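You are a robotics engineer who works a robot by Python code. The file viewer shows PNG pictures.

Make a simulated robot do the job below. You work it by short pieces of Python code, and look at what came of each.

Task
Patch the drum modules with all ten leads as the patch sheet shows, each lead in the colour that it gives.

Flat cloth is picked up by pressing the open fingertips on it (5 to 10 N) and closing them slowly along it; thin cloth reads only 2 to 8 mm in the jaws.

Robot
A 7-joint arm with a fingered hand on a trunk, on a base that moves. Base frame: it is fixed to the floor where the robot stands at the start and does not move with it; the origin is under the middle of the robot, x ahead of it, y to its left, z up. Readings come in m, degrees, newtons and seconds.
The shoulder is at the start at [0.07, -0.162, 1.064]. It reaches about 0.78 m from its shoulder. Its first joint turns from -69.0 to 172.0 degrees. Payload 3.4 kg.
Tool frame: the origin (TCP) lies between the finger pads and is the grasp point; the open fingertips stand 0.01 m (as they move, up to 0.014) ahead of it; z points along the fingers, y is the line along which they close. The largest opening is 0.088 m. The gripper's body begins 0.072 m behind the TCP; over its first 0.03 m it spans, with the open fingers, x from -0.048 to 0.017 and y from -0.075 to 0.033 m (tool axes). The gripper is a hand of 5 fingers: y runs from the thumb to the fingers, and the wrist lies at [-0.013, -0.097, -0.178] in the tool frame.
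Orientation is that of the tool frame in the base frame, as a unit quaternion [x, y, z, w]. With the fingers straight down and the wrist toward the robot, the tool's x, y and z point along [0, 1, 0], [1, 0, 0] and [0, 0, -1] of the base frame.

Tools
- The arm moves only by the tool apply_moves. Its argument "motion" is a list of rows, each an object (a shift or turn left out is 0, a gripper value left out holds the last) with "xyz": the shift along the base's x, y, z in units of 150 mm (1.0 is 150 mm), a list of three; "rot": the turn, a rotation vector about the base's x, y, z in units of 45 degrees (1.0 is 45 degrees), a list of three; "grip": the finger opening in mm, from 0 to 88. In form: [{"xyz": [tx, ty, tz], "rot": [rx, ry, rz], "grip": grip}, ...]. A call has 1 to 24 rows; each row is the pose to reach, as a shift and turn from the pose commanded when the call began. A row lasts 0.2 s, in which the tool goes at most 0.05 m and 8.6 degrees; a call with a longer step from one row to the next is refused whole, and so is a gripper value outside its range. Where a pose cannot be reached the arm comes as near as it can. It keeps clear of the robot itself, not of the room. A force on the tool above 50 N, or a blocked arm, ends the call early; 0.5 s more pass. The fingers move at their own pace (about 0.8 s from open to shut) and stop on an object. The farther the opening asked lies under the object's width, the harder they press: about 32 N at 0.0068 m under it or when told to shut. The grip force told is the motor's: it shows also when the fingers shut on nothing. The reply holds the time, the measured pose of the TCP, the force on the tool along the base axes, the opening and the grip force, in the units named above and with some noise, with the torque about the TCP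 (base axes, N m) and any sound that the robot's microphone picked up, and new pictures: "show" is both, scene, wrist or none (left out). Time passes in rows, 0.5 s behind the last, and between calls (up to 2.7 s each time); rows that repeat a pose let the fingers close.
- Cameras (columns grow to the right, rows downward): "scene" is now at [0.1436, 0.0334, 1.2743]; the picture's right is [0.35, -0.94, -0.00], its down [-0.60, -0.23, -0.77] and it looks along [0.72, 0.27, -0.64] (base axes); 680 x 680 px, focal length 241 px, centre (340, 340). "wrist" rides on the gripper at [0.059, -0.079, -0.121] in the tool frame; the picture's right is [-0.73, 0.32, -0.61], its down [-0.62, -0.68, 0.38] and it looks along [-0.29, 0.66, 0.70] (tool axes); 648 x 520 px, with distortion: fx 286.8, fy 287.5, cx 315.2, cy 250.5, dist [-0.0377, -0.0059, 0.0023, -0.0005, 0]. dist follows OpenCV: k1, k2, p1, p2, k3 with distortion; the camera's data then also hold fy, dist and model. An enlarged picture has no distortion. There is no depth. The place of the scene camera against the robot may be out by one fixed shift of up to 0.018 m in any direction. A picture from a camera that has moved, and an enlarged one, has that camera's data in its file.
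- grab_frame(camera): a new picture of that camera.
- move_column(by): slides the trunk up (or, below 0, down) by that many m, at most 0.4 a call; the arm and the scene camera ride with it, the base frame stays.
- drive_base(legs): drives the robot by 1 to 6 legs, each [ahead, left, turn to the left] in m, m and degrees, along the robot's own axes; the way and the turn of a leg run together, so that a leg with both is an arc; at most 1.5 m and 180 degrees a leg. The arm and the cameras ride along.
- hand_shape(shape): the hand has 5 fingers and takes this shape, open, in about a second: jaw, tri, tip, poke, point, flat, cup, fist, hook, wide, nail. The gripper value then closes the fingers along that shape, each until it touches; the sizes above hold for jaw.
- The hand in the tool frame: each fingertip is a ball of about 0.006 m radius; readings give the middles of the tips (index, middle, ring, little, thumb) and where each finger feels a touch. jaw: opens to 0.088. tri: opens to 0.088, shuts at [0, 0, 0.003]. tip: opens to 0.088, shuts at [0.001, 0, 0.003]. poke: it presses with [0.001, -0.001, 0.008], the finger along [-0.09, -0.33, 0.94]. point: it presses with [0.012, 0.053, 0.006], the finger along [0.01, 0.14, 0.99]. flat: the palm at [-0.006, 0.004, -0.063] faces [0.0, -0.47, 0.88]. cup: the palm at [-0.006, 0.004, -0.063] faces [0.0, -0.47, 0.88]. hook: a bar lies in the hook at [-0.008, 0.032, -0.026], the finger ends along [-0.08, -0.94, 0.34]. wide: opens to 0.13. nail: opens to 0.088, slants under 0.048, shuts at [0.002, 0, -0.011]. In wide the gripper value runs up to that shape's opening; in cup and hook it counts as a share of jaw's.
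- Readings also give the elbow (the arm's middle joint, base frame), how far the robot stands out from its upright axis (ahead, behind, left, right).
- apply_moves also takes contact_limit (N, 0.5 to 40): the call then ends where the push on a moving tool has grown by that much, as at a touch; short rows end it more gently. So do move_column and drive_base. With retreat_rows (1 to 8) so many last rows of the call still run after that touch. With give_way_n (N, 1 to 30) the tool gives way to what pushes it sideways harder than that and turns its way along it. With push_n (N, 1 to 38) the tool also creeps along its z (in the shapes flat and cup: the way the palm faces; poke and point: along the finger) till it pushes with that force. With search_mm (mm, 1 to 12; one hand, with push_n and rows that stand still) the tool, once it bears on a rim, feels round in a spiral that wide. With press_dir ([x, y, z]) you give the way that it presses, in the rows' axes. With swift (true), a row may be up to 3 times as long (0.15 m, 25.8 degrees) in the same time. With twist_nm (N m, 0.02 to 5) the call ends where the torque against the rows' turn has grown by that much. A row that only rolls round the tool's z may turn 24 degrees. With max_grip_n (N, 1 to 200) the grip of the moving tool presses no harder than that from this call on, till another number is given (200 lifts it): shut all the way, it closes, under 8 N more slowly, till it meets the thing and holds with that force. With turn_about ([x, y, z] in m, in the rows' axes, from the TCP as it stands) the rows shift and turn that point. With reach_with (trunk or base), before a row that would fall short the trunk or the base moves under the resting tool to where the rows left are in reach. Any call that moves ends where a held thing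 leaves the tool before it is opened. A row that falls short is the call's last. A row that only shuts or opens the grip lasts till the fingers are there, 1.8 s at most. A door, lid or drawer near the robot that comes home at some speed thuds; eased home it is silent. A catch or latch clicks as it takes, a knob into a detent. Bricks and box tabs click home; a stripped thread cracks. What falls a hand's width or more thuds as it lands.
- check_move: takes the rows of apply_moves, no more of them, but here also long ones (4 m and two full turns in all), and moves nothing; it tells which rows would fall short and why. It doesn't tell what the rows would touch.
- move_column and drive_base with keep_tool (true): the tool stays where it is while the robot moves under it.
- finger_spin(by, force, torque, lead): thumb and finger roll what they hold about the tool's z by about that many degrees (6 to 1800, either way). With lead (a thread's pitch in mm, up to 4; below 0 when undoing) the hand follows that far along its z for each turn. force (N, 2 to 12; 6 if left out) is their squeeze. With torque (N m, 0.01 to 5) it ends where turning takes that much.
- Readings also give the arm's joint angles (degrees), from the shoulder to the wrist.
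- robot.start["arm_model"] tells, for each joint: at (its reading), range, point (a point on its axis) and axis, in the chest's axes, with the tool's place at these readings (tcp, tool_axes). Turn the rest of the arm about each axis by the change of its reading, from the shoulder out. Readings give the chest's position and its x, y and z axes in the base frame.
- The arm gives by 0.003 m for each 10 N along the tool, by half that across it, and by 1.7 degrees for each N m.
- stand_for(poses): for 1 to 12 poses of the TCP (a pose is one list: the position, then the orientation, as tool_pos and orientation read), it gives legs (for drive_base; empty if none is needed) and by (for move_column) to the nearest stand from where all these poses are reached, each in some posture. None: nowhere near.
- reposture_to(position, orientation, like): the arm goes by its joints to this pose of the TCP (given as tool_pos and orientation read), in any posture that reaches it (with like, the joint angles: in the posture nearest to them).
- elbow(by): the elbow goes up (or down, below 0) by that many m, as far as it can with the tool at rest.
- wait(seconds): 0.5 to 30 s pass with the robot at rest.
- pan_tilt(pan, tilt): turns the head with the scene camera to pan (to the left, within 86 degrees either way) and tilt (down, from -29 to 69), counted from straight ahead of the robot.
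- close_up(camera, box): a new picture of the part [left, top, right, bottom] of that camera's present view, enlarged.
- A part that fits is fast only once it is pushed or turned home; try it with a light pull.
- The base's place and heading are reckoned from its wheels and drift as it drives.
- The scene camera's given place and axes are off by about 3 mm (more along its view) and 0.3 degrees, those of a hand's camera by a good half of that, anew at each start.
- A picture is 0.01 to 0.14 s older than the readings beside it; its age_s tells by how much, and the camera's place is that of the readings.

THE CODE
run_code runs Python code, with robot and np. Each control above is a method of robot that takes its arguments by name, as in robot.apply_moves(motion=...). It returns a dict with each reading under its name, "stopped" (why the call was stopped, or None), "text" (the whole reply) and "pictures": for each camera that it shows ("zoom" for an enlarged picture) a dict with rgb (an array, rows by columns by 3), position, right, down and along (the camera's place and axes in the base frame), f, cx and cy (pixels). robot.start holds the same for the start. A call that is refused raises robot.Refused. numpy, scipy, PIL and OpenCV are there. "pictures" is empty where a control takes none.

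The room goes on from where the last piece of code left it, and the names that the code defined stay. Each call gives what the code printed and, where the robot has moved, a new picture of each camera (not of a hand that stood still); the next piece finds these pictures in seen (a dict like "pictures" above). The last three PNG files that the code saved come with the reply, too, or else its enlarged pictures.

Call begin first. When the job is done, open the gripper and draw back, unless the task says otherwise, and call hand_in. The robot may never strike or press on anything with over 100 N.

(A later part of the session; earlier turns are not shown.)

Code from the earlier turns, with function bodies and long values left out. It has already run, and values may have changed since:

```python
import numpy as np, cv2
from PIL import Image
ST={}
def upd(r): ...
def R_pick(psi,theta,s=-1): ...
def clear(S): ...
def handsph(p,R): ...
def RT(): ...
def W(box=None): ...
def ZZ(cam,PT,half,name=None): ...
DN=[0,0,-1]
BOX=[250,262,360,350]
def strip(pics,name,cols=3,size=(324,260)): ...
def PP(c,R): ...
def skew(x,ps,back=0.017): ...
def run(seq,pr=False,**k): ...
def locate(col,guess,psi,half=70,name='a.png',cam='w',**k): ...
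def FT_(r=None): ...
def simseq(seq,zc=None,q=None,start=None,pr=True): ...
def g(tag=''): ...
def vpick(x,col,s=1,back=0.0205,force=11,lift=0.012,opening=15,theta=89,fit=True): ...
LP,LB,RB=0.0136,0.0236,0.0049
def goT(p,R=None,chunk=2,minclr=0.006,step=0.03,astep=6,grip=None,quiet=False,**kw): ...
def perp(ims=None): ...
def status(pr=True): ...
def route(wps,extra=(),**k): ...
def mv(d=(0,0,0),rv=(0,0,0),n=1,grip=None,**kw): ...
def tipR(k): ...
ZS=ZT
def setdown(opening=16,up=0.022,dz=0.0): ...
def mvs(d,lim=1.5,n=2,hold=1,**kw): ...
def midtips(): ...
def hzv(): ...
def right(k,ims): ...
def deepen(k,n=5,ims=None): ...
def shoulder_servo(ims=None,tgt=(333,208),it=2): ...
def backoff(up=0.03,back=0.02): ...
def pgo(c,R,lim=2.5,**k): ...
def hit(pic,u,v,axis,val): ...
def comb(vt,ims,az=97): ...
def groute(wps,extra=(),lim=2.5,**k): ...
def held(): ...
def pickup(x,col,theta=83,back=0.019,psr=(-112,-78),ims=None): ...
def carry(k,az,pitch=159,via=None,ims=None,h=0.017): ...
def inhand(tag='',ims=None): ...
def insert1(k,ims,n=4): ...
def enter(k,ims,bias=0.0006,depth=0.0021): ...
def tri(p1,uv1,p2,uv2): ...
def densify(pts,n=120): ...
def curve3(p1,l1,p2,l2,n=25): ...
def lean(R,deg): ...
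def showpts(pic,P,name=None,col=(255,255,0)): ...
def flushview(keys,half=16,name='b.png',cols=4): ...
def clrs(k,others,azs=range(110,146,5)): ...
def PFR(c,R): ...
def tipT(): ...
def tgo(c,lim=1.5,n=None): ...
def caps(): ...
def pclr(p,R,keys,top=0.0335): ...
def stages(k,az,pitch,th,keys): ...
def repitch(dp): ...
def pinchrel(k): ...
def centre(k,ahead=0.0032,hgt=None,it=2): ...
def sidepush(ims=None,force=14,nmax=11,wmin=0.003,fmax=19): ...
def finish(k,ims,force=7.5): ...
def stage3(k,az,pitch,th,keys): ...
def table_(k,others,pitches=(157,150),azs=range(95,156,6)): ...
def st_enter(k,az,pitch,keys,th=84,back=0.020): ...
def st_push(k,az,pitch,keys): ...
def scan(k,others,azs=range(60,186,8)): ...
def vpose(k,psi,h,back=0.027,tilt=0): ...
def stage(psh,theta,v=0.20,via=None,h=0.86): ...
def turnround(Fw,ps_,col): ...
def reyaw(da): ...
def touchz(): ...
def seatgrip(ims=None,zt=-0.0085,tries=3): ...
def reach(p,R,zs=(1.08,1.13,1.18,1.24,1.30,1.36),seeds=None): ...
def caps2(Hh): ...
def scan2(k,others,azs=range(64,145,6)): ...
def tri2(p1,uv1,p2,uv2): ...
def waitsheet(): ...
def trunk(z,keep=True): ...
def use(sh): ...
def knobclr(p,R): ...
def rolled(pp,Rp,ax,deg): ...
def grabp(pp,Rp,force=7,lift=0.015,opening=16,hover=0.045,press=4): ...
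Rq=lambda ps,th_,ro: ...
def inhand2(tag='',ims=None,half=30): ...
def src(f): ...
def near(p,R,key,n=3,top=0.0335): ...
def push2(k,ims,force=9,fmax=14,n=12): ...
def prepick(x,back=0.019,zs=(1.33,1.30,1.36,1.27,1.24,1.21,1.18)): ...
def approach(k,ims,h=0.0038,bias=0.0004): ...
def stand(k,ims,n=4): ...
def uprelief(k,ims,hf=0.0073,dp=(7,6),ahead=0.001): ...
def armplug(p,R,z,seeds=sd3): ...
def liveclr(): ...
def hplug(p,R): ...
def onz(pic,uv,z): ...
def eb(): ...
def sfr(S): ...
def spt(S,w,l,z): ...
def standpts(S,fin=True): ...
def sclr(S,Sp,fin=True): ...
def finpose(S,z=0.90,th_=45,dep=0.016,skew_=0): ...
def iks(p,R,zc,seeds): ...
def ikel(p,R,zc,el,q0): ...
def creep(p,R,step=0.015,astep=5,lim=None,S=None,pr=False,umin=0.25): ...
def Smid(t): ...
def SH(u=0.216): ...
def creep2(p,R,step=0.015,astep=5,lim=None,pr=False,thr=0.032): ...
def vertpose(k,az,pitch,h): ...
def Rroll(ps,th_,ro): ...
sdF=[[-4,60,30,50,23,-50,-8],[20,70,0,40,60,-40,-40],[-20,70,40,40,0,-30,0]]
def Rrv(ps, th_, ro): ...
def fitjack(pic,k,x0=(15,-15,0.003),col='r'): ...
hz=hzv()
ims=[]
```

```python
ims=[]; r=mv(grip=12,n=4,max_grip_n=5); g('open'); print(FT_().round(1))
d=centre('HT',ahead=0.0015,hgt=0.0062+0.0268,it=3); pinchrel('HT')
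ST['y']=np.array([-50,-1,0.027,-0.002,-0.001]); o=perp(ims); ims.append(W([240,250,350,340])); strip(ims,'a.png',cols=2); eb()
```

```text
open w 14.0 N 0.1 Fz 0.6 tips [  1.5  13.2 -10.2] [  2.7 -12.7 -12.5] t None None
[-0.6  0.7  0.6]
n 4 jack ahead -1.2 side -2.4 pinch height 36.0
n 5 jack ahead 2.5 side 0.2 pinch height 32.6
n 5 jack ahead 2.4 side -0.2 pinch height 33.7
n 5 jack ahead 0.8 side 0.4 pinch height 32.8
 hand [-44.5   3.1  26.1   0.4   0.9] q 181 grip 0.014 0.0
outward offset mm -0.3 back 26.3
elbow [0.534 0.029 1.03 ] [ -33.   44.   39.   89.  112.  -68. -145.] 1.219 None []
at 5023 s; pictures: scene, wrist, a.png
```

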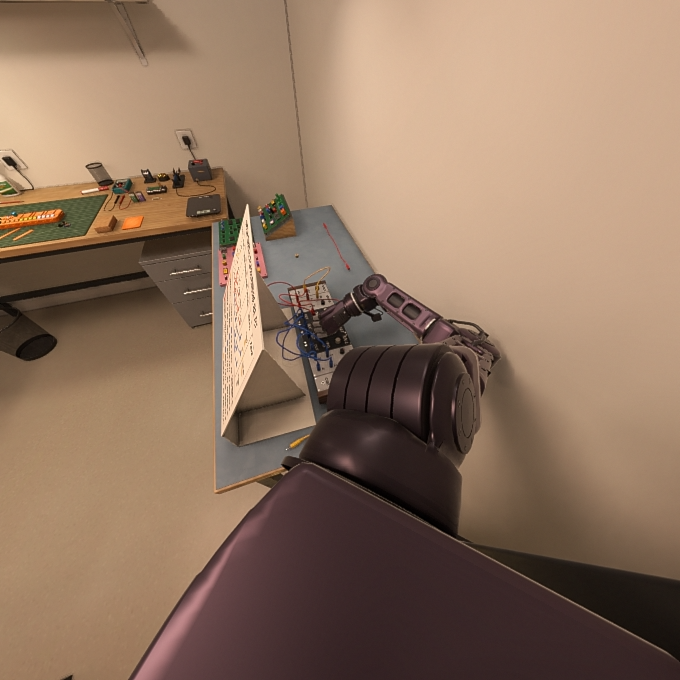

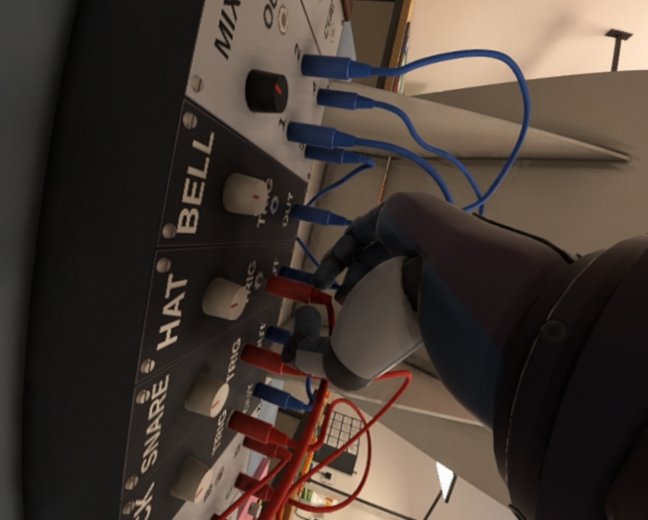

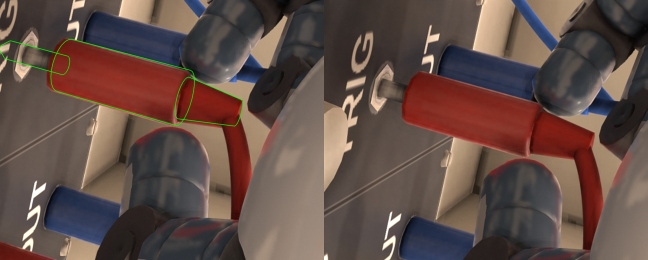

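```python
upd(robot.elbow(by=-0.035)); eb(); ims=[]
mvs(-hzv()*0.0016+[0,0,0.0005],lim=0); pinchrel('HT'); o=perp(ims)
r=mv(grip=0,n=6,max_grip_n=4); g('4N'); print(FT_().round(1)); ims.append(W(BOX)); pinchrel('HT'); strip(ims,'a.png',cols=2); eb()
```

```text
elbow [0.503 0.021 0.998] [ -25.   37.   45.   89.  101.  -79. -142.] 1.219 None []
n 5 jack ahead 3.6 side -0.8 pinch height 32.6
 hand [-41.6   4.2  27.7  -2.6   0.1] q 173 grip 0.014 0.0
outward offset mm 3.9 back 27.8
4N w 4.6 N 3.6 Fz 1.1 tips [  2.7   6.6 -10.4] [  1.3  -9.7 -12.1] t [ 4.   3.2 -7.1] [ 2.8 -5.6 -6.9]
[ 0.1 -0.5  1.1]
n 5 jack ahead 3.3 side 1.0 pinch height 33.1
elbow [0.514 0.02  1.005] [ -28.   38.   44.   90.  104.  -76. -142.] 1.219 None []
at 5027 s; pictures: scene, wrist, a.png
```

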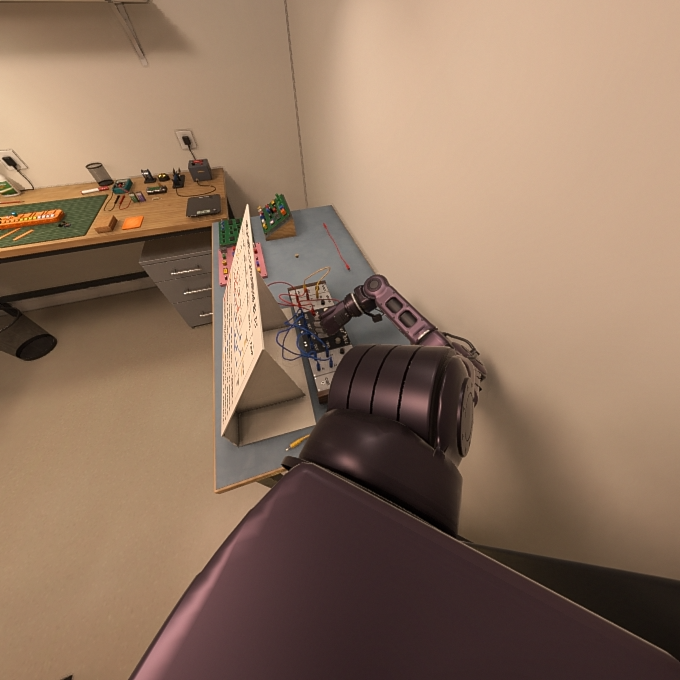

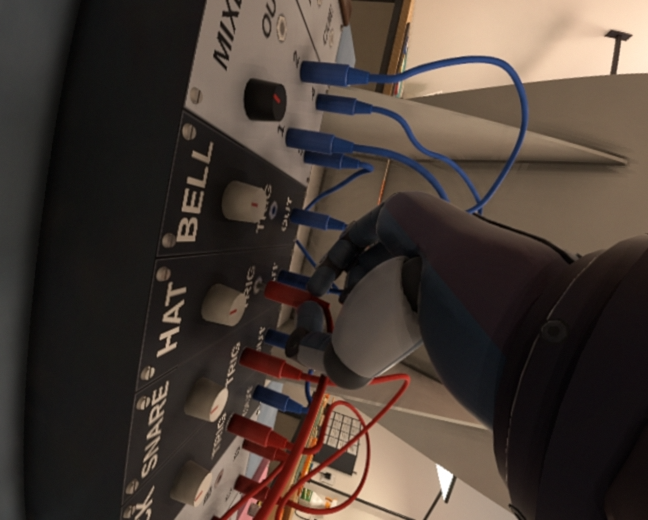

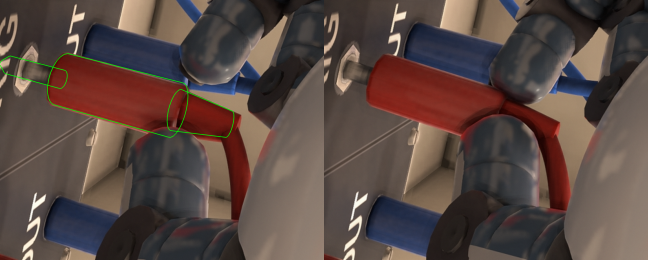

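```python
ims=[]; mvs(hzv()*0.0015,lim=0); g(''); pinchrel('HT')
ok=push2('HT',ims,force=9,n=15); g(''); ims.append(W(BOX)); strip(ims,'a.png',cols=2); eb()
```

```text
w 4.6 N 4.1 Fz 0.6 tips [  2.7   6.6 -10.4] [  1.3  -9.7 -12.1] t [ 4.2  3.8 -7.8] [ 2.6 -5.6 -7.3]
n 5 jack ahead 2.3 side 1.1 pinch height 33.1
firm w 3.9 N 8.8 Fz 0.9 tips [  2.7   6.6 -10.4] [  1.3  -9.7 -12.1] t [ 4.7  2.9 -5.8] [ 3.4 -5.7 -5.9]
[elbow] 0 [-0.5 -0.9  2.9] 0.0039 [] | 1 [-0.4 -1.3  5.7] 0.0042 [] | 2 [ 0.3 -1.1  5.1] 0.0043 [] | [elbow] 3 [-0.1 -1.2  8.1] 0.0048 [] | 4 [-0.3 -0.6  8.2] 0.0049 [] | 5 [-0.6 -1.1  8.9] 0.0046 [] | [elbow] 6 [ 0.3 -2.4  9.7] 0.0048 [] | 7 [-0.4 -1.9  8. ] 0.0048 [] | 8 [ 0.1 -3.5  7.6] 0.0048 [] | 9 [-0.2 -1.4  8. ] 0.0047 ['heard: snap'] | 10 [-0.2 -0.9 11. ] 0.0053 [] | snap True
[elbow] unloaded [-0.7, -2.6, -0.2]
 w 4.1 N 9.5 Fz -0.2 tips [  2.7   7.9 -10.5] [  1.6  -9.4 -12. ] t [ 4.7  4.9 -7.1] [ 3.1 -3.8 -8. ]
elbow [0.509 0.023 1.002] [ -26.   38.   43.   88.  103.  -76. -144.] 1.218 None []
at 5041 s; pictures: scene, wrist, a.png
```

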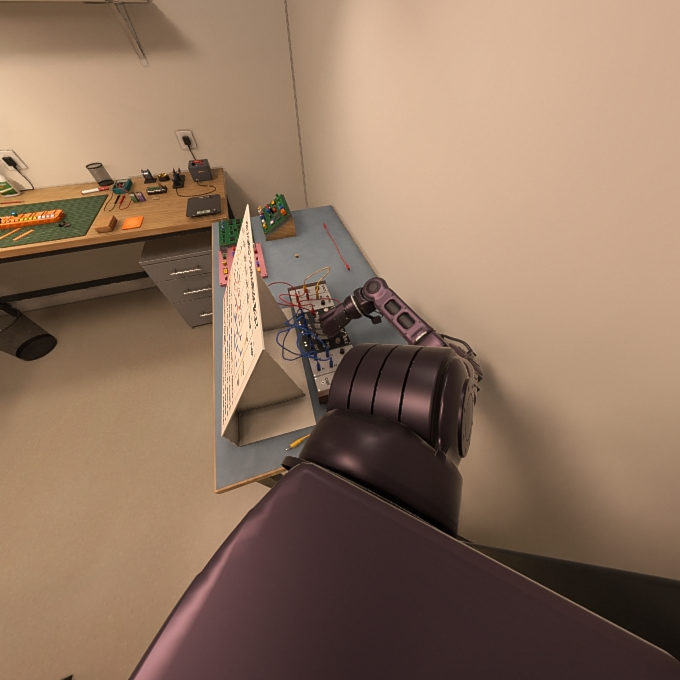

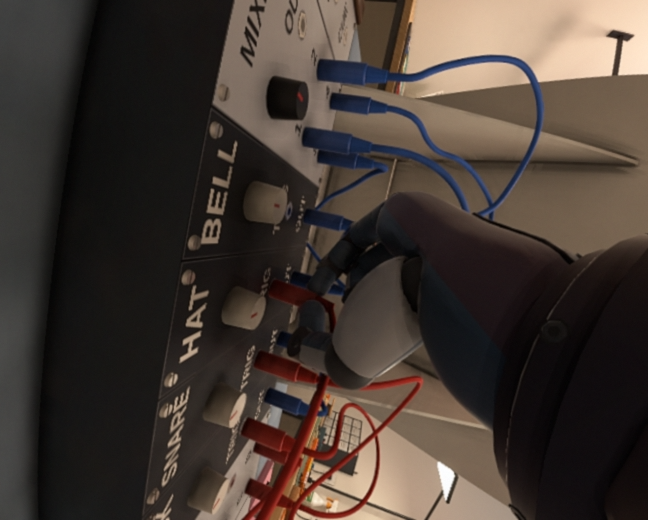

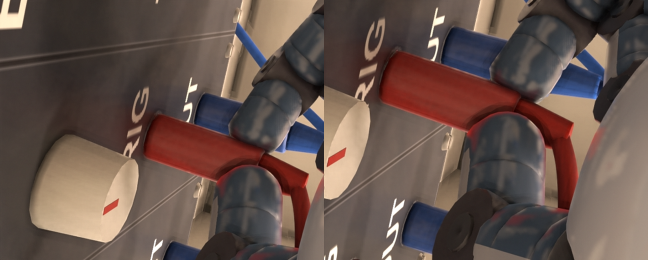

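```python
r=mv(grip=15,n=4,max_grip_n=5); g('open'); hz=hzv(); out=[]
trunk(1.29); eb()
for d in (-hz*0.010+[0,0,0.004],-hz*0.012+[0,0,0.014],np.array([0.004,-0.012,0.02])):
    r=mv(d,n=4,contact_limit=2); print(FT_().round(1),r['stopped']); out.append(robot.grab_frame(camera='wrist')['pictures']['wrist'])
    if r['stopped']: break
eb(); strip(out,'a.png',cols=3)
```

```text
open w 15.6 N 0.0 Fz 0.1 tips [  2.4  12.9 -10.5] [  1.8 -14.3 -11.3] t None None
elbow [0.483 0.029 1.056] [ -20.   35.   37.   74.  101.  -76. -157.] 1.288 None []
[ 0.7 -0.7  0.5] None
[ 0.1 -0.4 -0.7] None
[elbow] [-0.3  0.5  0.1] None
elbow [ 0.5   -0.005  1.056] [ -27.   31.   46.   86.  100.  -80. -150.] 1.291 None []
at 5050 s; pictures: scene, wrist, a.png
```

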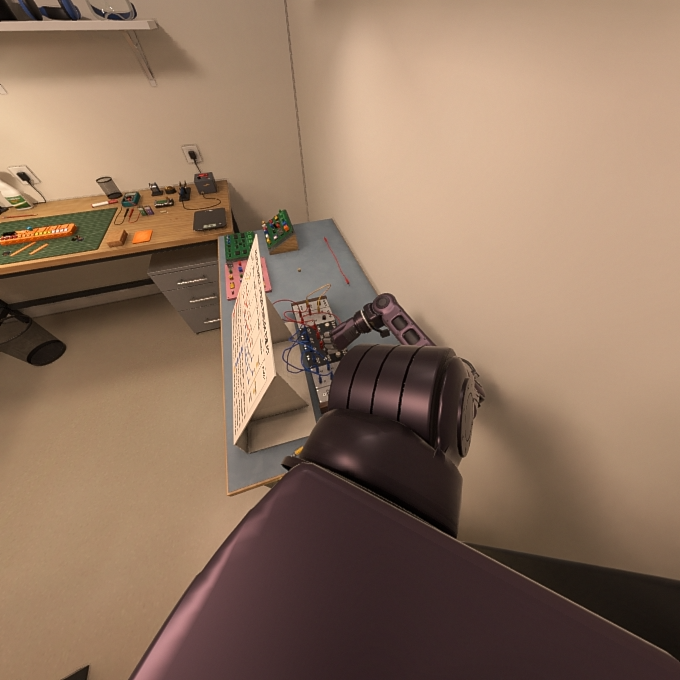

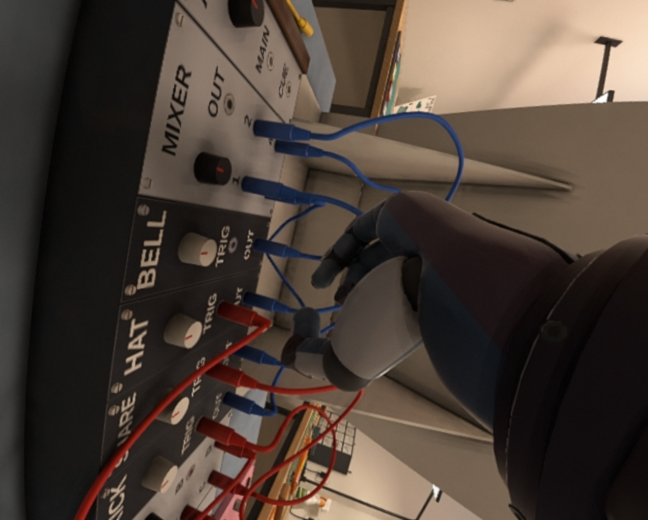

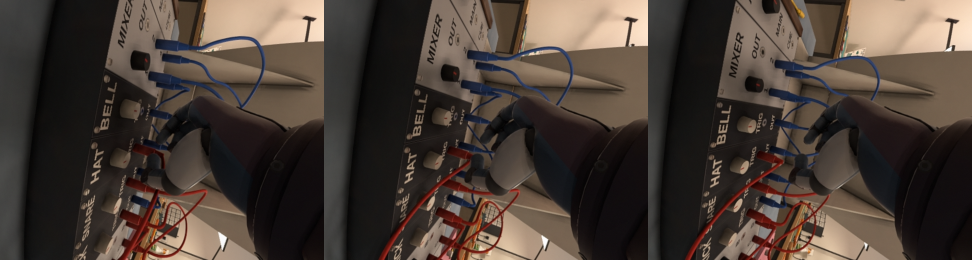

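```python
route([PP([0.385,0.30,0.945],R_pick(-75,128,1))],step=0.02,astep=5,contact_limit=3); eb()
wps=[PP([0.43,0.33,0.945],R_pick(-100,112,1)),PP([0.45,0.36,0.935],R_pick(-140,98,1)),PP([0.49,0.44,0.90],Rroll(180,88,6))]
route(wps,step=0.025,astep=6,contact_limit=3); eb()
Image.fromarray(ZZ('h',[0.36,0.39,0.87],55)['rgb']).save('b.png'); X4,q=locate('r',(0.5136,0.6243),-90,half=45)
```

```text
plan2 [('z', 1.36), '.'] margin 0.058 t 0.8
TCP [0.383 0.308 0.939] zc 1.36 J [ -22.   24.   56.   87.   80.  -76. -127.] arm {} hand {}
elbow [ 0.47  -0.025  1.1  ] [ -22.   24.   56.   87.   80.  -76. -127.] 1.359 None []
plan2 ['.', '.', '.'] margin 0.066 t 2.7
TCP [0.492 0.442 0.889] zc 1.36 J [  5.  33.  64.  50.  33. -44. -32.] arm {} hand {}
elbow [0.412 0.089 1.117] [  5.  33.  64.  50.  33. -44. -32.] 1.36 None []
plug [  0.5134   0.6243 -88.8578] fit 0.83 226
at 5075 s; pictures: scene, wrist, b.png, a.png
```

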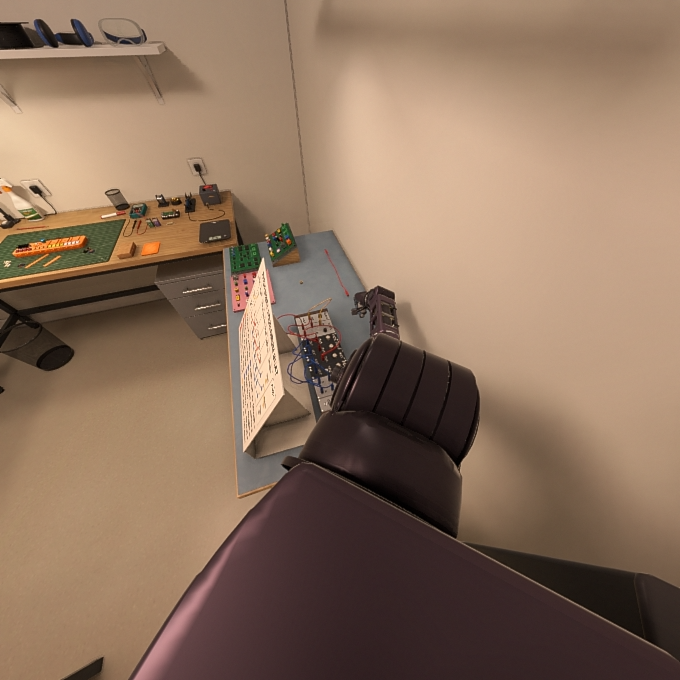

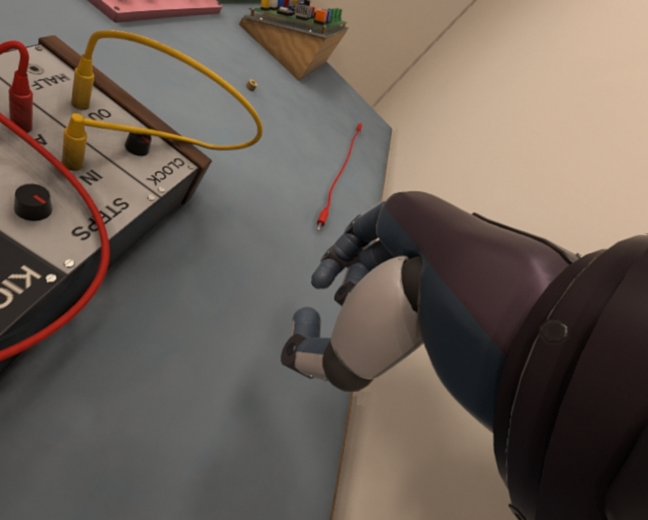

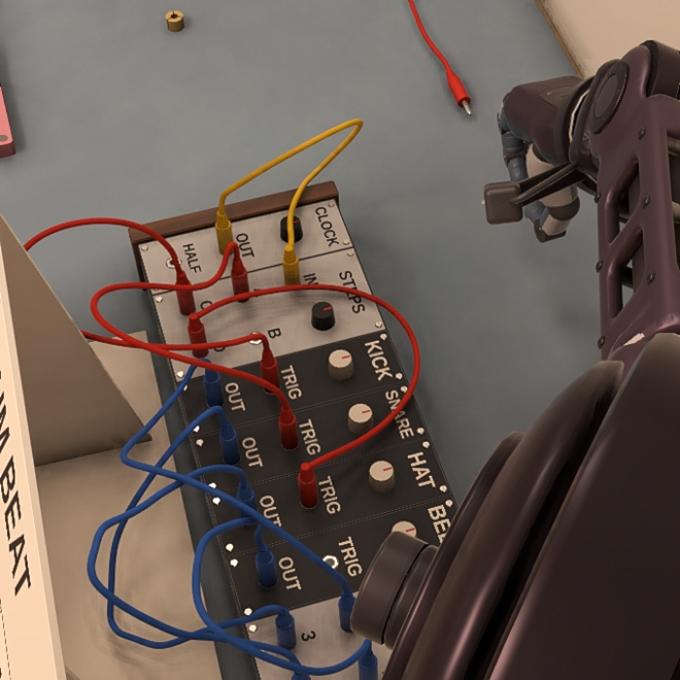

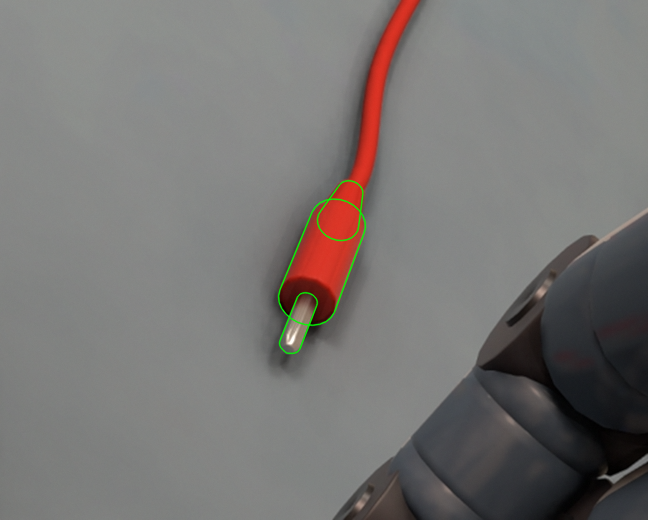

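```python
run([('z',1.25),PP([0.50,0.47,0.88],Rroll(180,88,10))],step=0.02,contact_limit=3); upd(robot.elbow(by=0.02)); eb()
upd(robot.hand_shape(shape='point')); use('point')
tg=np.array([0.5130,0.654,ZS+0.0125]); Rf=Rq(175,97,22)
seq=[PFR([0.505,0.56,0.865],Rq(178,95,16)),('z',1.14),PFR([0.51,0.62,0.845],Rf),('z',1.045),PFR(tg+[0,0,0.015],Rf)]
print(simseq(seq+[PFR(tg-[0,0,0.003],Rf),PFR(tg+[0,-0.05,-0.003],Rf)]),ST['marg'])
```

```text
TCP [0.501 0.472 0.867] zc 1.25 J [  5.  36.  64.  63.  30. -54. -25.] arm {} hand {}
elbow [0.463 0.088 1.033] [ -6.  42.  52.  63.  40. -47. -12.] 1.25 None []
[0.515 0.507 0.85 ] [  2.  44.  47.  49.  34. -33. -15.] err 0.0000 arm {} hand {}
z 1.14 [ -3.  47.  54.  69.  29. -53.  -5.] err 0.0000 {'case': 0.054}
[0.517 0.568 0.825] [ 14.  52.  42.  42.  27. -32.  -9.] err 0.0000 arm {'case': 0.055} hand {}
z 1.045 [ 12.  56.  45.  57.  24. -49.  -2.] err 0.0000 {'table': 0.03, 'case': 0.008}
[0.52  0.602 0.807] [ 31.  61.  30.  31.  28. -36. -12.] err 0.0000 arm {'case': 0.023} hand {'table': 0.02}
[0.52  0.602 0.789] [ 34.  61.  29.  26.  29. -32. -15.] err 0.0000 arm {'case': 0.033} hand {'table': 0.002, 'case': 0.027}
[0.52  0.552 0.789] [  3.  54.  46.  60.  26. -45.   2.] err 0.0000 arm {'table': 0.012, 'case': 0.008} hand {'table': 0.002, 'case': 0.027}
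False 0.008
at 5082 s; pictures: scene, wrist
```

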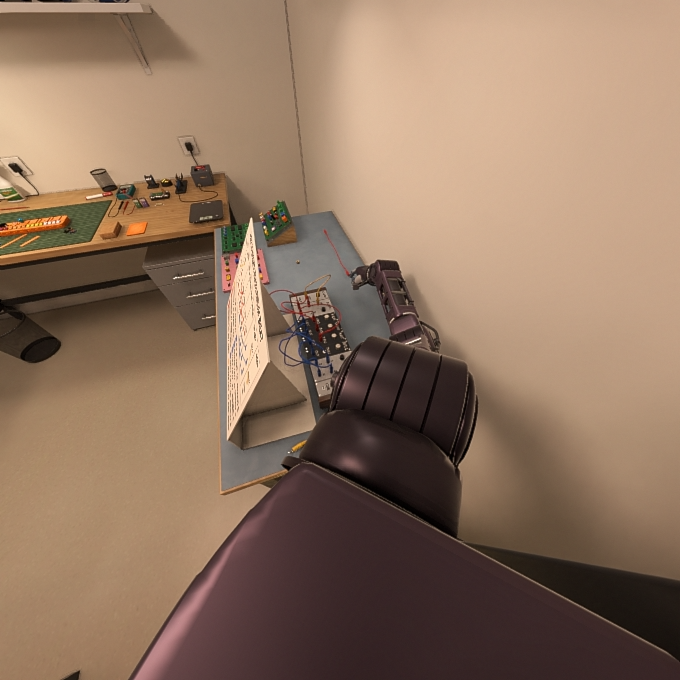

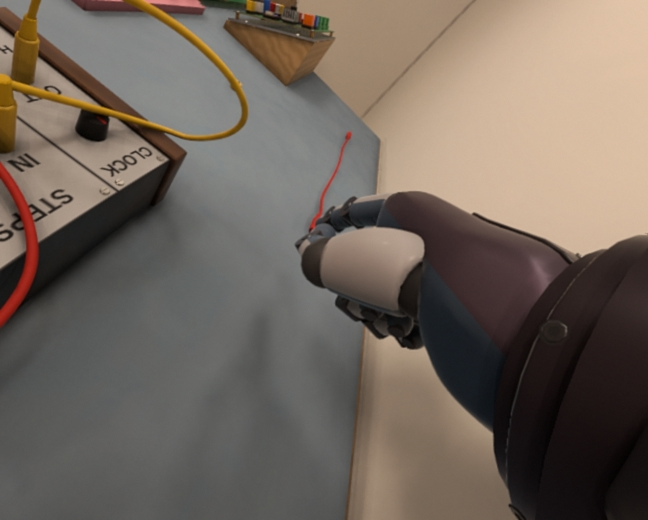

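```python
print(ST['r']['fingertips'], ST['r']['grip_width'])
Rf=Rq(178,98,22)
seq=[PFR([0.505,0.56,0.865],Rq(178,95,16)),('z',1.15),PFR([0.511,0.62,0.845],Rf),('z',1.10),PFR([0.513,0.64,0.835],Rf),('z',1.055),PFR(tg+[0,0,0.012],Rf)]
print(simseq(seq+[PFR(tg-[0,0,0.003],Rf),PFR(tg+[0,-0.02,-0.003],Rf),('z',1.10),PFR(tg+[0,-0.06,-0.003],Rf)]),ST['marg'])
```

```text
[[0.0109, 0.0547, -0.0005], [-0.0084, -0.007, -0.0421], [-0.0218, -0.0076, -0.0496], [-0.0324, -0.0086, -0.0506], [0.016, 0.0268, -0.0221]] 0.0
[0.515 0.507 0.85 ] [  2.  44.  47.  49.  34. -33. -15.] err 0.0000 arm {} hand {}
z 1.15 [ -3.  46.  53.  68.  29. -52.  -5.] err 0.0000 {}
[0.521 0.569 0.825] [ 15.  53.  40.  37.  32. -29. -16.] err 0.0000 arm {} hand {}
z 1.1 [ 11.  54.  43.  49.  28. -39.  -9.] err 0.0000 {'case': 0.041}
[0.523 0.589 0.815] [ 24.  58.  34.  32.  33. -31. -18.] err 0.0000 arm {} hand {'table': 0.028}
z 1.055 [ 20.  60.  36.  42.  30. -39. -11.] err 0.0000 {'case': 0.028}
[0.523 0.603 0.805] [ 34.  62.  28.  26.  33. -32. -20.] err 0.0000 arm {'case': 0.047} hand {'table': 0.017}
[0.523 0.603 0.79 ] [ 39.  62.  27.  18.  35. -27. -26.] err 0.0000 arm {'case': 0.054} hand {'table': 0.002}
[0.523 0.583 0.79 ] [ 16.  59.  35.  41.  32. -36.  -9.] err 0.0000 arm {'table': 0.053, 'case': 0.022} hand {'table': 0.002}
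z 1.1 [ 22.  58.  31.  29.  38. -26. -19.] err 0.0000 {'table': 0.059, 'case': 0.027}
[0.523 0.543 0.79 ] [ -1.  51.  43.  55.  30. -35.  -2.] err 0.0000 arm {'table': 0.053, 'case': 0.034} hand {'table': 0.002}
False 0.022
at 5082 s; pictures: none, as the robot has not moved
```

```python
run(seq[:3],step=0.02,contact_limit=3); upd(robot.elbow(by=0.02)); eb()
run(seq[3:5],step=0.012,contact_limit=3); upd(robot.elbow(by=0.015)); eb(); status()
trunk(1.055); eb(); status()
goT(*seq[6],step=0.01,quiet=True,contact_limit=2); eb(); status(); print(tipT())
z=ZZ('w',tg,40); hh=ZZ('h',tg,15); Image.fromarray(showpts(z,[tipT(),tipT()*[1,1,0]+[0,0,ZS+0.008]])).save('a.png'); Image.fromarray(hh['rgb']).save('b.png')
```

```text
TCP [0.522 0.568 0.826] zc 1.15 J [ 14.  53.  40.  38.  32. -29. -16.] arm {} hand {}
elbow [0.456 0.161 1.008] [  7.  60.  21.  38.  42. -24.   1.] 1.151 None []
TCP [0.524 0.588 0.815] zc 1.1 J [ 16.  64.  16.  34.  45. -26.  -3.] arm {} hand {}
elbow [0.462 0.175 0.996] [ 13.  68.   4.  35.  52. -23.   6.] 1.098 None []
TCP [0.524 0.588 0.816] zc 1.1 J [ 13.  68.   4.  35.  52. -23.   6.] arm {} hand {}
elbow [0.482 0.168 0.973] [  4.  73.   9.  43.  50. -28.  13.] 1.06 None []
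TCP [0.524 0.587 0.816] zc 1.06 J [  4.  73.   9.  43.  50. -28.  13.] arm {} hand {}
elbow [0.441 0.194 0.973] [ 30.  68.  -1.  26.  56. -26. -10.] 1.06 None []
TCP [0.524 0.603 0.804] zc 1.06 J [ 30.  68.  -1.  26.  56. -26. -10.] arm {} hand {'table': 0.017}
[0.513  0.6564 0.8235]
at 5099 s; pictures: scene, wrist, a.png, b.png
```

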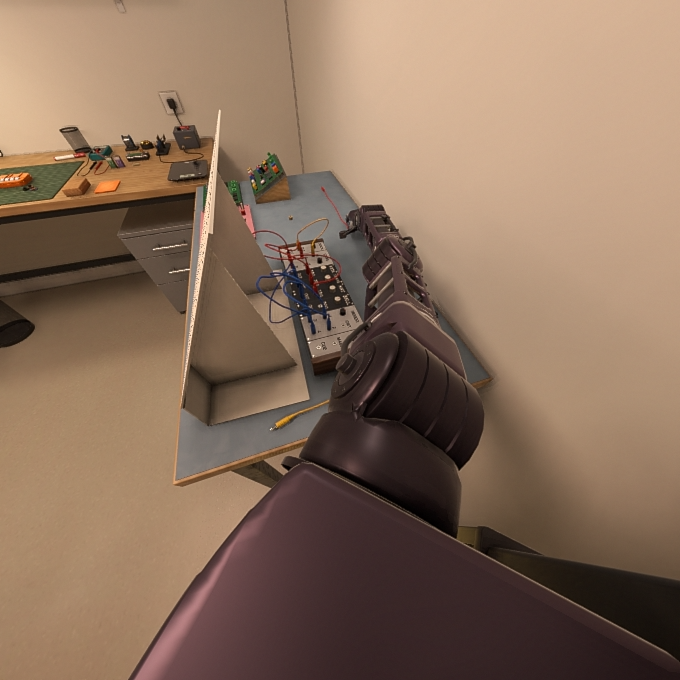

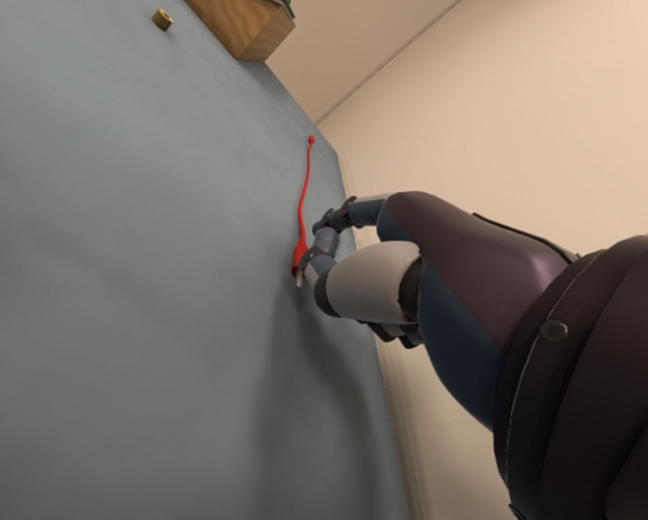

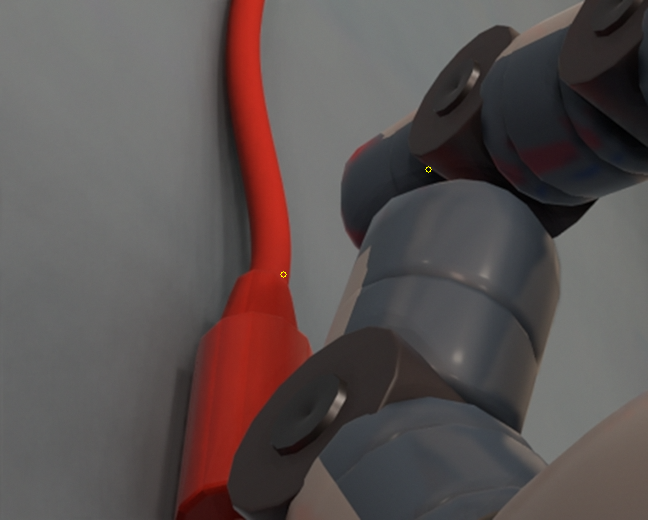

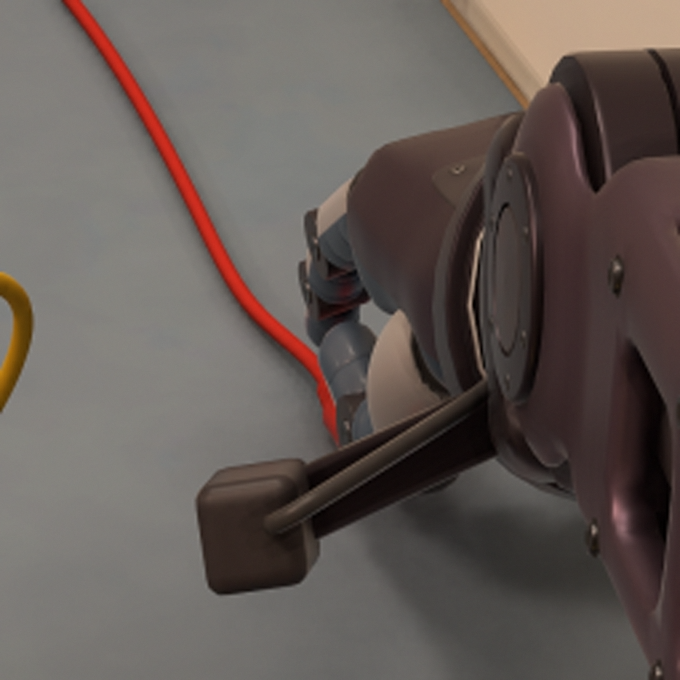

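```python
r=mv([0,-0.0025,-0.012],n=6,contact_limit=1.5); print(tipT(),FT_().round(1)); out=[W([230,170,380,290])]
r=mv(n=3,push_n=3,press_dir=DN); print(tipT(),FT_().round(1)); out.append(W([230,170,380,290]))
r=mv([0,-0.022,0],n=5,push_n=3,press_dir=DN); print(tipT(),FT_().round(1)); out.append(W([230,170,380,290])); eb(); status(); strip(out,'a.png')
```

```text
[0.5124 0.6521 0.8142] [0.  0.3 0.8]
[0.5151 0.6532 0.813 ] [-0.5  0.2  2.4]
[0.5134 0.6316 0.8139] [0.6 2.2 3.9]
elbow [0.488 0.161 0.963] [ -1.  71.  12.  45.  48. -25.  16.] 1.059 None []
TCP [0.524 0.578 0.794] zc 1.06 J [ -1.  71.  12.  45.  48. -25.  16.] arm {} hand {'table': 0.008}
at 5103 s; pictures: scene, wrist, a.png
```

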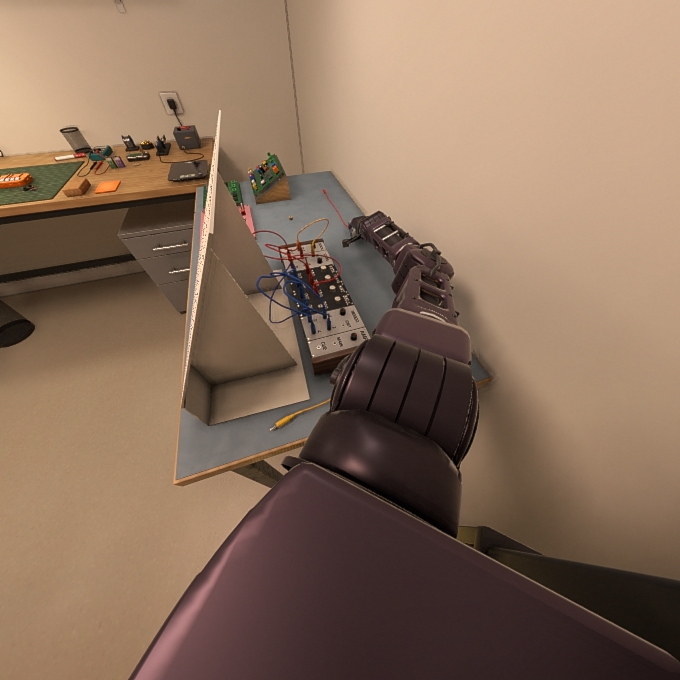

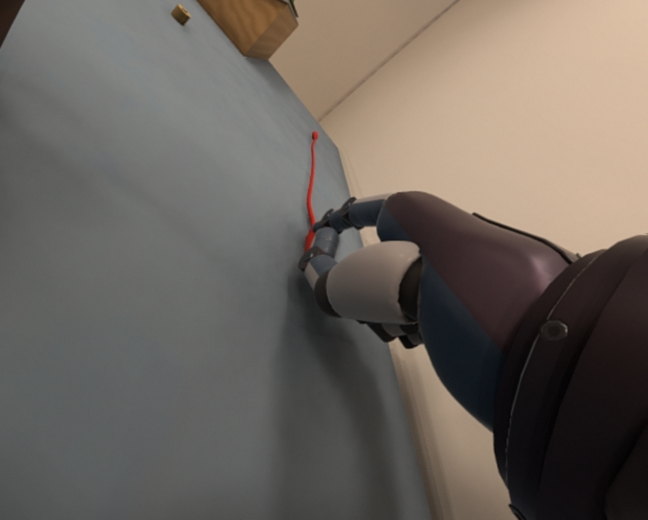

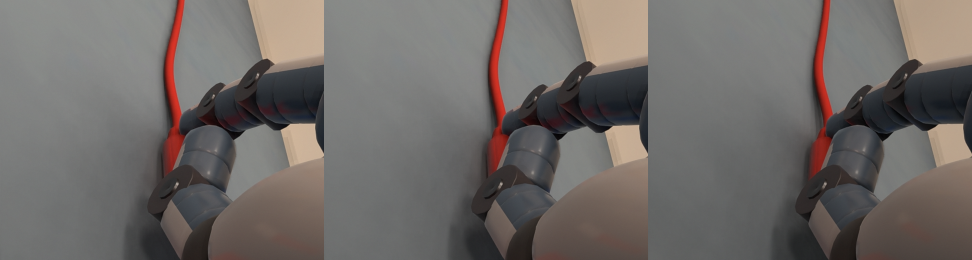

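```python
out=[]
r=mv([-0.001,-0.018,0],n=4,push_n=3,press_dir=DN); print(tipT(),FT_().round(1)); eb()
r=mv([0,0,0.001],n=1); trunk(1.13); print(tipT(),FT_().round(1)); eb(); status()
r=mv(n=2,push_n=3,press_dir=DN); out.append(W([230,170,380,290]))
r=mv([-0.004,-0.035,0],n=7,push_n=3,press_dir=DN); print(tipT(),FT_().round(1)); eb(); status(); out.append(W([230,170,380,290]))
out.append(ZZ('h',tipT(),22)); strip(out,'a.png')
```

```text
[0.5112 0.6129 0.8142] [0.4 1.  3.6]
elbow [0.508 0.14  0.955] [-16.  69.  25.  55.  42. -28.  25.] 1.059 None []
[0.5138 0.6106 0.8133] [0.  0.5 3. ]
elbow [0.478 0.147 0.994] [ -1.  64.  10.  42.  43. -18.  17.] 1.128 None []
TCP [0.524 0.561 0.794] zc 1.13 J [ -1.  64.  10.  42.  43. -18.  17.] arm {} hand {'table': 0.006}
[0.5082 0.5761 0.8085] [ 0.1 -0.6 -0.9]
elbow [0.508 0.108 0.975] [-18.  58.  28.  60.  28. -26.  29.] 1.128 None []
TCP [0.518 0.524 0.789] zc 1.13 J [-18.  58.  28.  60.  28. -26.  29.] arm {'wall': 0.037} hand {'table': 0.002}
at 5109 s; pictures: scene, wrist, a.png
```

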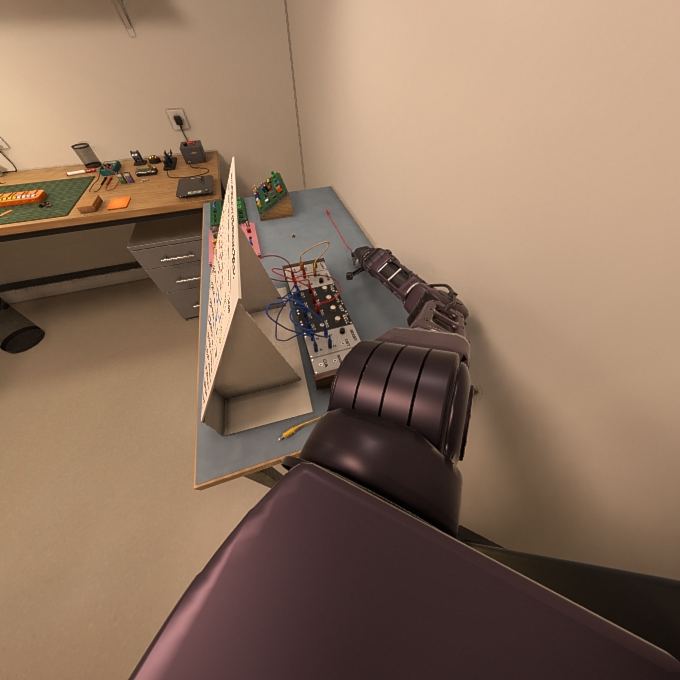

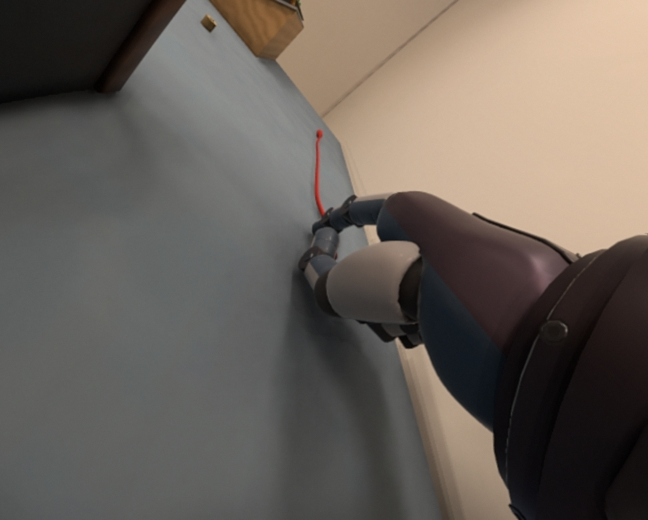

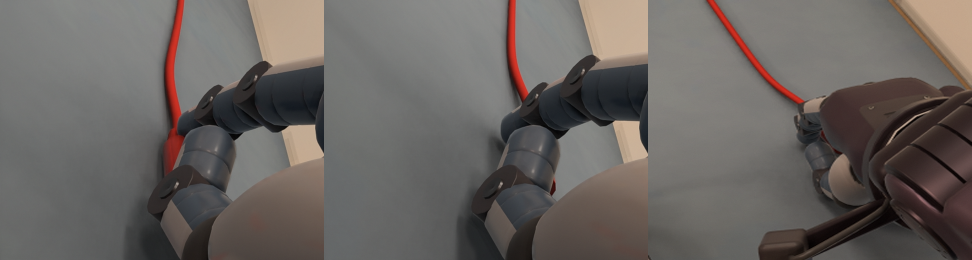

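```python
r=mv([-0.004,0,0.02],n=3); upd(robot.elbow(by=-0.02)); eb()
route([PFR([0.495,0.55,0.855],Rq(180,92,10))],step=0.015,contact_limit=2); eb()
wz=ZZ('w',[0.52,0.57,0.802],70); Image.fromarray(wz['rgb']).save('a.png'); hh=ZZ('h',[0.52,0.58,0.802],25); Image.fromarray(hh['rgb']).save('b.png')
```

```text
elbow [0.5   0.103 0.96 ] [-14.  54.  37.  64.  29. -33.  18.] 1.128 None []
plan2 [('z', 1.2), '.'] margin 0.036 t 0.5
TCP [0.506 0.496 0.846] zc 1.2 J [  5.  42.  57.  60.  29. -54. -18.] arm {} hand {}
elbow [0.436 0.119 0.989] [  5.  42.  57.  60.  29. -54. -18.] 1.2 None []
at 5118 s; pictures: scene, wrist, a.png, b.png
```

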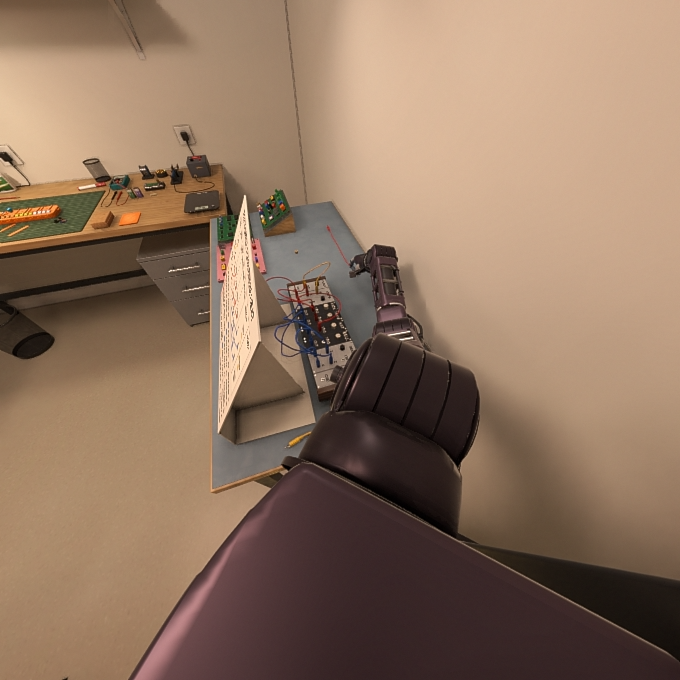

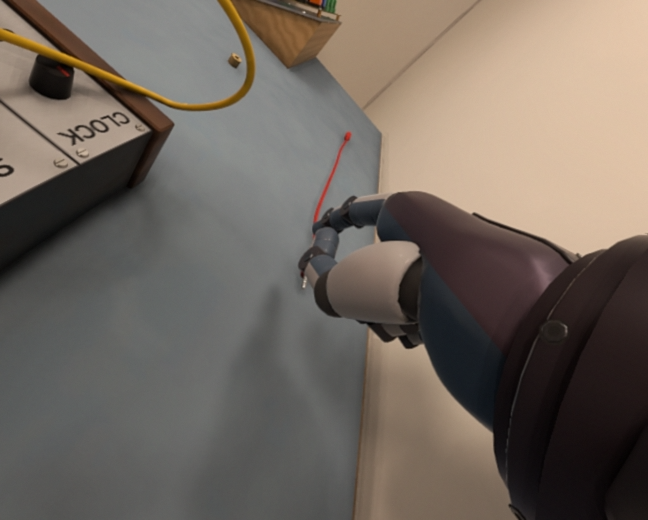

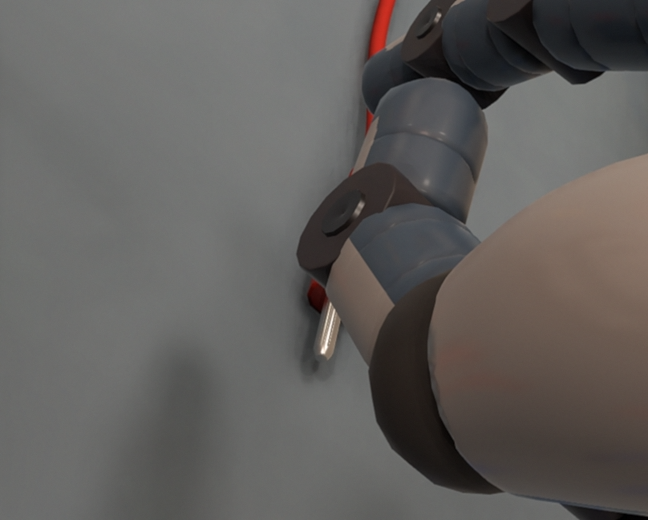

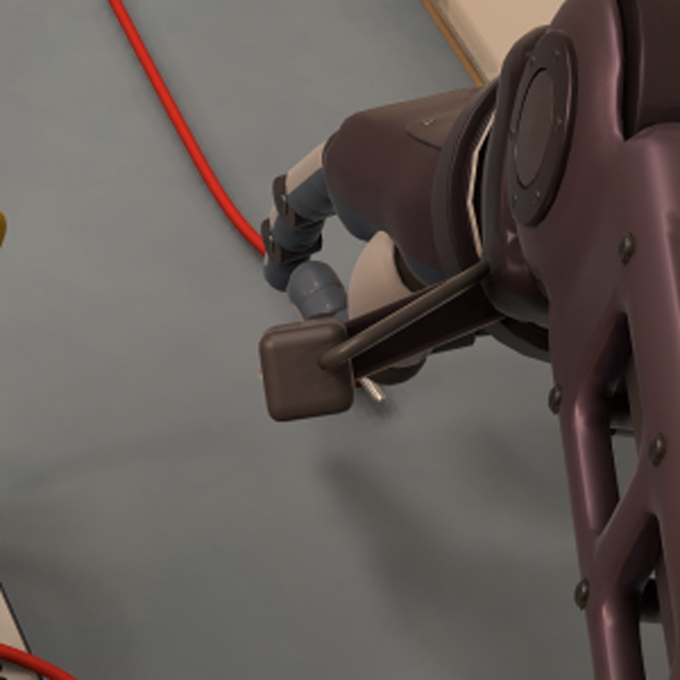

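```python
tp_=onz(wz,(324,355),ZS+RB); fc_=onz(wz,(335,298),ZS+RB); print(tp_,fc_,onz(wz,(372,100),ZS+0.002),onz(wz,(382,20),ZS+0.002))
for ps,t_,ro in ((180,100,10),(175,105,10),(170,105,10),(170,112,10)):
    R=Rq(ps,t_,ro); p,_=PFR([0.541,0.562,ZS+0.008],R); cl=clear(handsph(p,R)); print(ps,t_,cl['wall'],cl['table'],reach(p,R,zs=(1.15,1.2),seeds=sdF))
```

```text
[0.5243 0.5478 0.8049] [0.5227 0.5605 0.8049] [0.5171 0.6187 0.802 ] [0.5124 0.6449 0.802 ]
180 100 0.025 0.001 [(1.15, 0.048, 49, -41), (1.2, 0.048, 33, -30)]
175 105 0.032 0.001 [(1.15, 0.068, 54, -44), (1.2, 0.076, 41, -33)]
170 105 0.037 0.001 [(1.15, 0.077, 55, -47), (1.2, 0.087, 42, -37)]
170 112 0.042 0.001 [(1.15, 0.073, 56, -50), (1.2, 0.089, 43, -38)]
at 5118 s; pictures: none, as the robot has not moved
```

```python
import inspect
status()
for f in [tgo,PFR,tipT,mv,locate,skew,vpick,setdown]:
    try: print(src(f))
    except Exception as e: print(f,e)
g('')
```

```text
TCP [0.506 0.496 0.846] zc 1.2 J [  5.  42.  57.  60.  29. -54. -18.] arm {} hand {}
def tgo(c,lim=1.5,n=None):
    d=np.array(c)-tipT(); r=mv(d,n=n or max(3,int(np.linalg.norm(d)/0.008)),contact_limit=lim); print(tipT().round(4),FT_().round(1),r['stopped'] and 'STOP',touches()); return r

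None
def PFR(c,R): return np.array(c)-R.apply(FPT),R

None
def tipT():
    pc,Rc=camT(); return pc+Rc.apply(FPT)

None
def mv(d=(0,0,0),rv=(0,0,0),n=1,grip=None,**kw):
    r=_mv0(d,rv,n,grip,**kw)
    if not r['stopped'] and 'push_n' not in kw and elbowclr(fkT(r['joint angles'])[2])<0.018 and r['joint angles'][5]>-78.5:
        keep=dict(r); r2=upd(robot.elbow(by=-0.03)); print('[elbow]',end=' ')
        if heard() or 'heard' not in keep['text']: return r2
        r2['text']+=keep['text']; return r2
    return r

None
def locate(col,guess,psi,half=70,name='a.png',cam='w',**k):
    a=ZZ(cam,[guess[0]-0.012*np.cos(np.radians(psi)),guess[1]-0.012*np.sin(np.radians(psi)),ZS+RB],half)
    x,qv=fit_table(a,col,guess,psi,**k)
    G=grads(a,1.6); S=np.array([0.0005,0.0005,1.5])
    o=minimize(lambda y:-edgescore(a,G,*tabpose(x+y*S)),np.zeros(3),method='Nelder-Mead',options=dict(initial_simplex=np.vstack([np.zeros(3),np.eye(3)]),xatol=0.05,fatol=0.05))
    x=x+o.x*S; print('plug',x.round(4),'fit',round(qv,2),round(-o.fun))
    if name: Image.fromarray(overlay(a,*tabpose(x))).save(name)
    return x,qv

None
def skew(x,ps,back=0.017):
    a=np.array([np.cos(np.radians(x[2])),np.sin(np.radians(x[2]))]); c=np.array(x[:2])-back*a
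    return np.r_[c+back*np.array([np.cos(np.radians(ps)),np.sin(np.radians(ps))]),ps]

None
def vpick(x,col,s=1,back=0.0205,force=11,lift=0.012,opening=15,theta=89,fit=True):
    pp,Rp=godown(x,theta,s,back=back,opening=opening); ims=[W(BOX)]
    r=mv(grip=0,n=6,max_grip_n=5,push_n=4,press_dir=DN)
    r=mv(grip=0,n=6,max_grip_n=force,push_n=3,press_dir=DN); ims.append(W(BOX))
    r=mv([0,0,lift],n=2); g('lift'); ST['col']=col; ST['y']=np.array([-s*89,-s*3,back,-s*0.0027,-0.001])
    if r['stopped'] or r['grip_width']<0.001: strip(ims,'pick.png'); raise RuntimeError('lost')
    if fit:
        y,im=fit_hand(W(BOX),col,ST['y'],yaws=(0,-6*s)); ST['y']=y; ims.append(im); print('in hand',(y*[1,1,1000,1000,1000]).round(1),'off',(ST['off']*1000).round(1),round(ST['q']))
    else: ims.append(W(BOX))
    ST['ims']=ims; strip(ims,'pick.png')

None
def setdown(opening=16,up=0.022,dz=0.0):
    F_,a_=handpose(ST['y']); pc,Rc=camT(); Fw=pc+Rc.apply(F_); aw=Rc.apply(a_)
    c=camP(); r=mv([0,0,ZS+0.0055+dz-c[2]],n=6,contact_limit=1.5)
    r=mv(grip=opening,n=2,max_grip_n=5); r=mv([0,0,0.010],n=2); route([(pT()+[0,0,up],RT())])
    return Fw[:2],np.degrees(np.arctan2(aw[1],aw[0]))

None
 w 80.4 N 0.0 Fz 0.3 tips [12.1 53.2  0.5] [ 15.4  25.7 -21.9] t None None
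at 5118 s; pictures: none, as the robot has not moved
```

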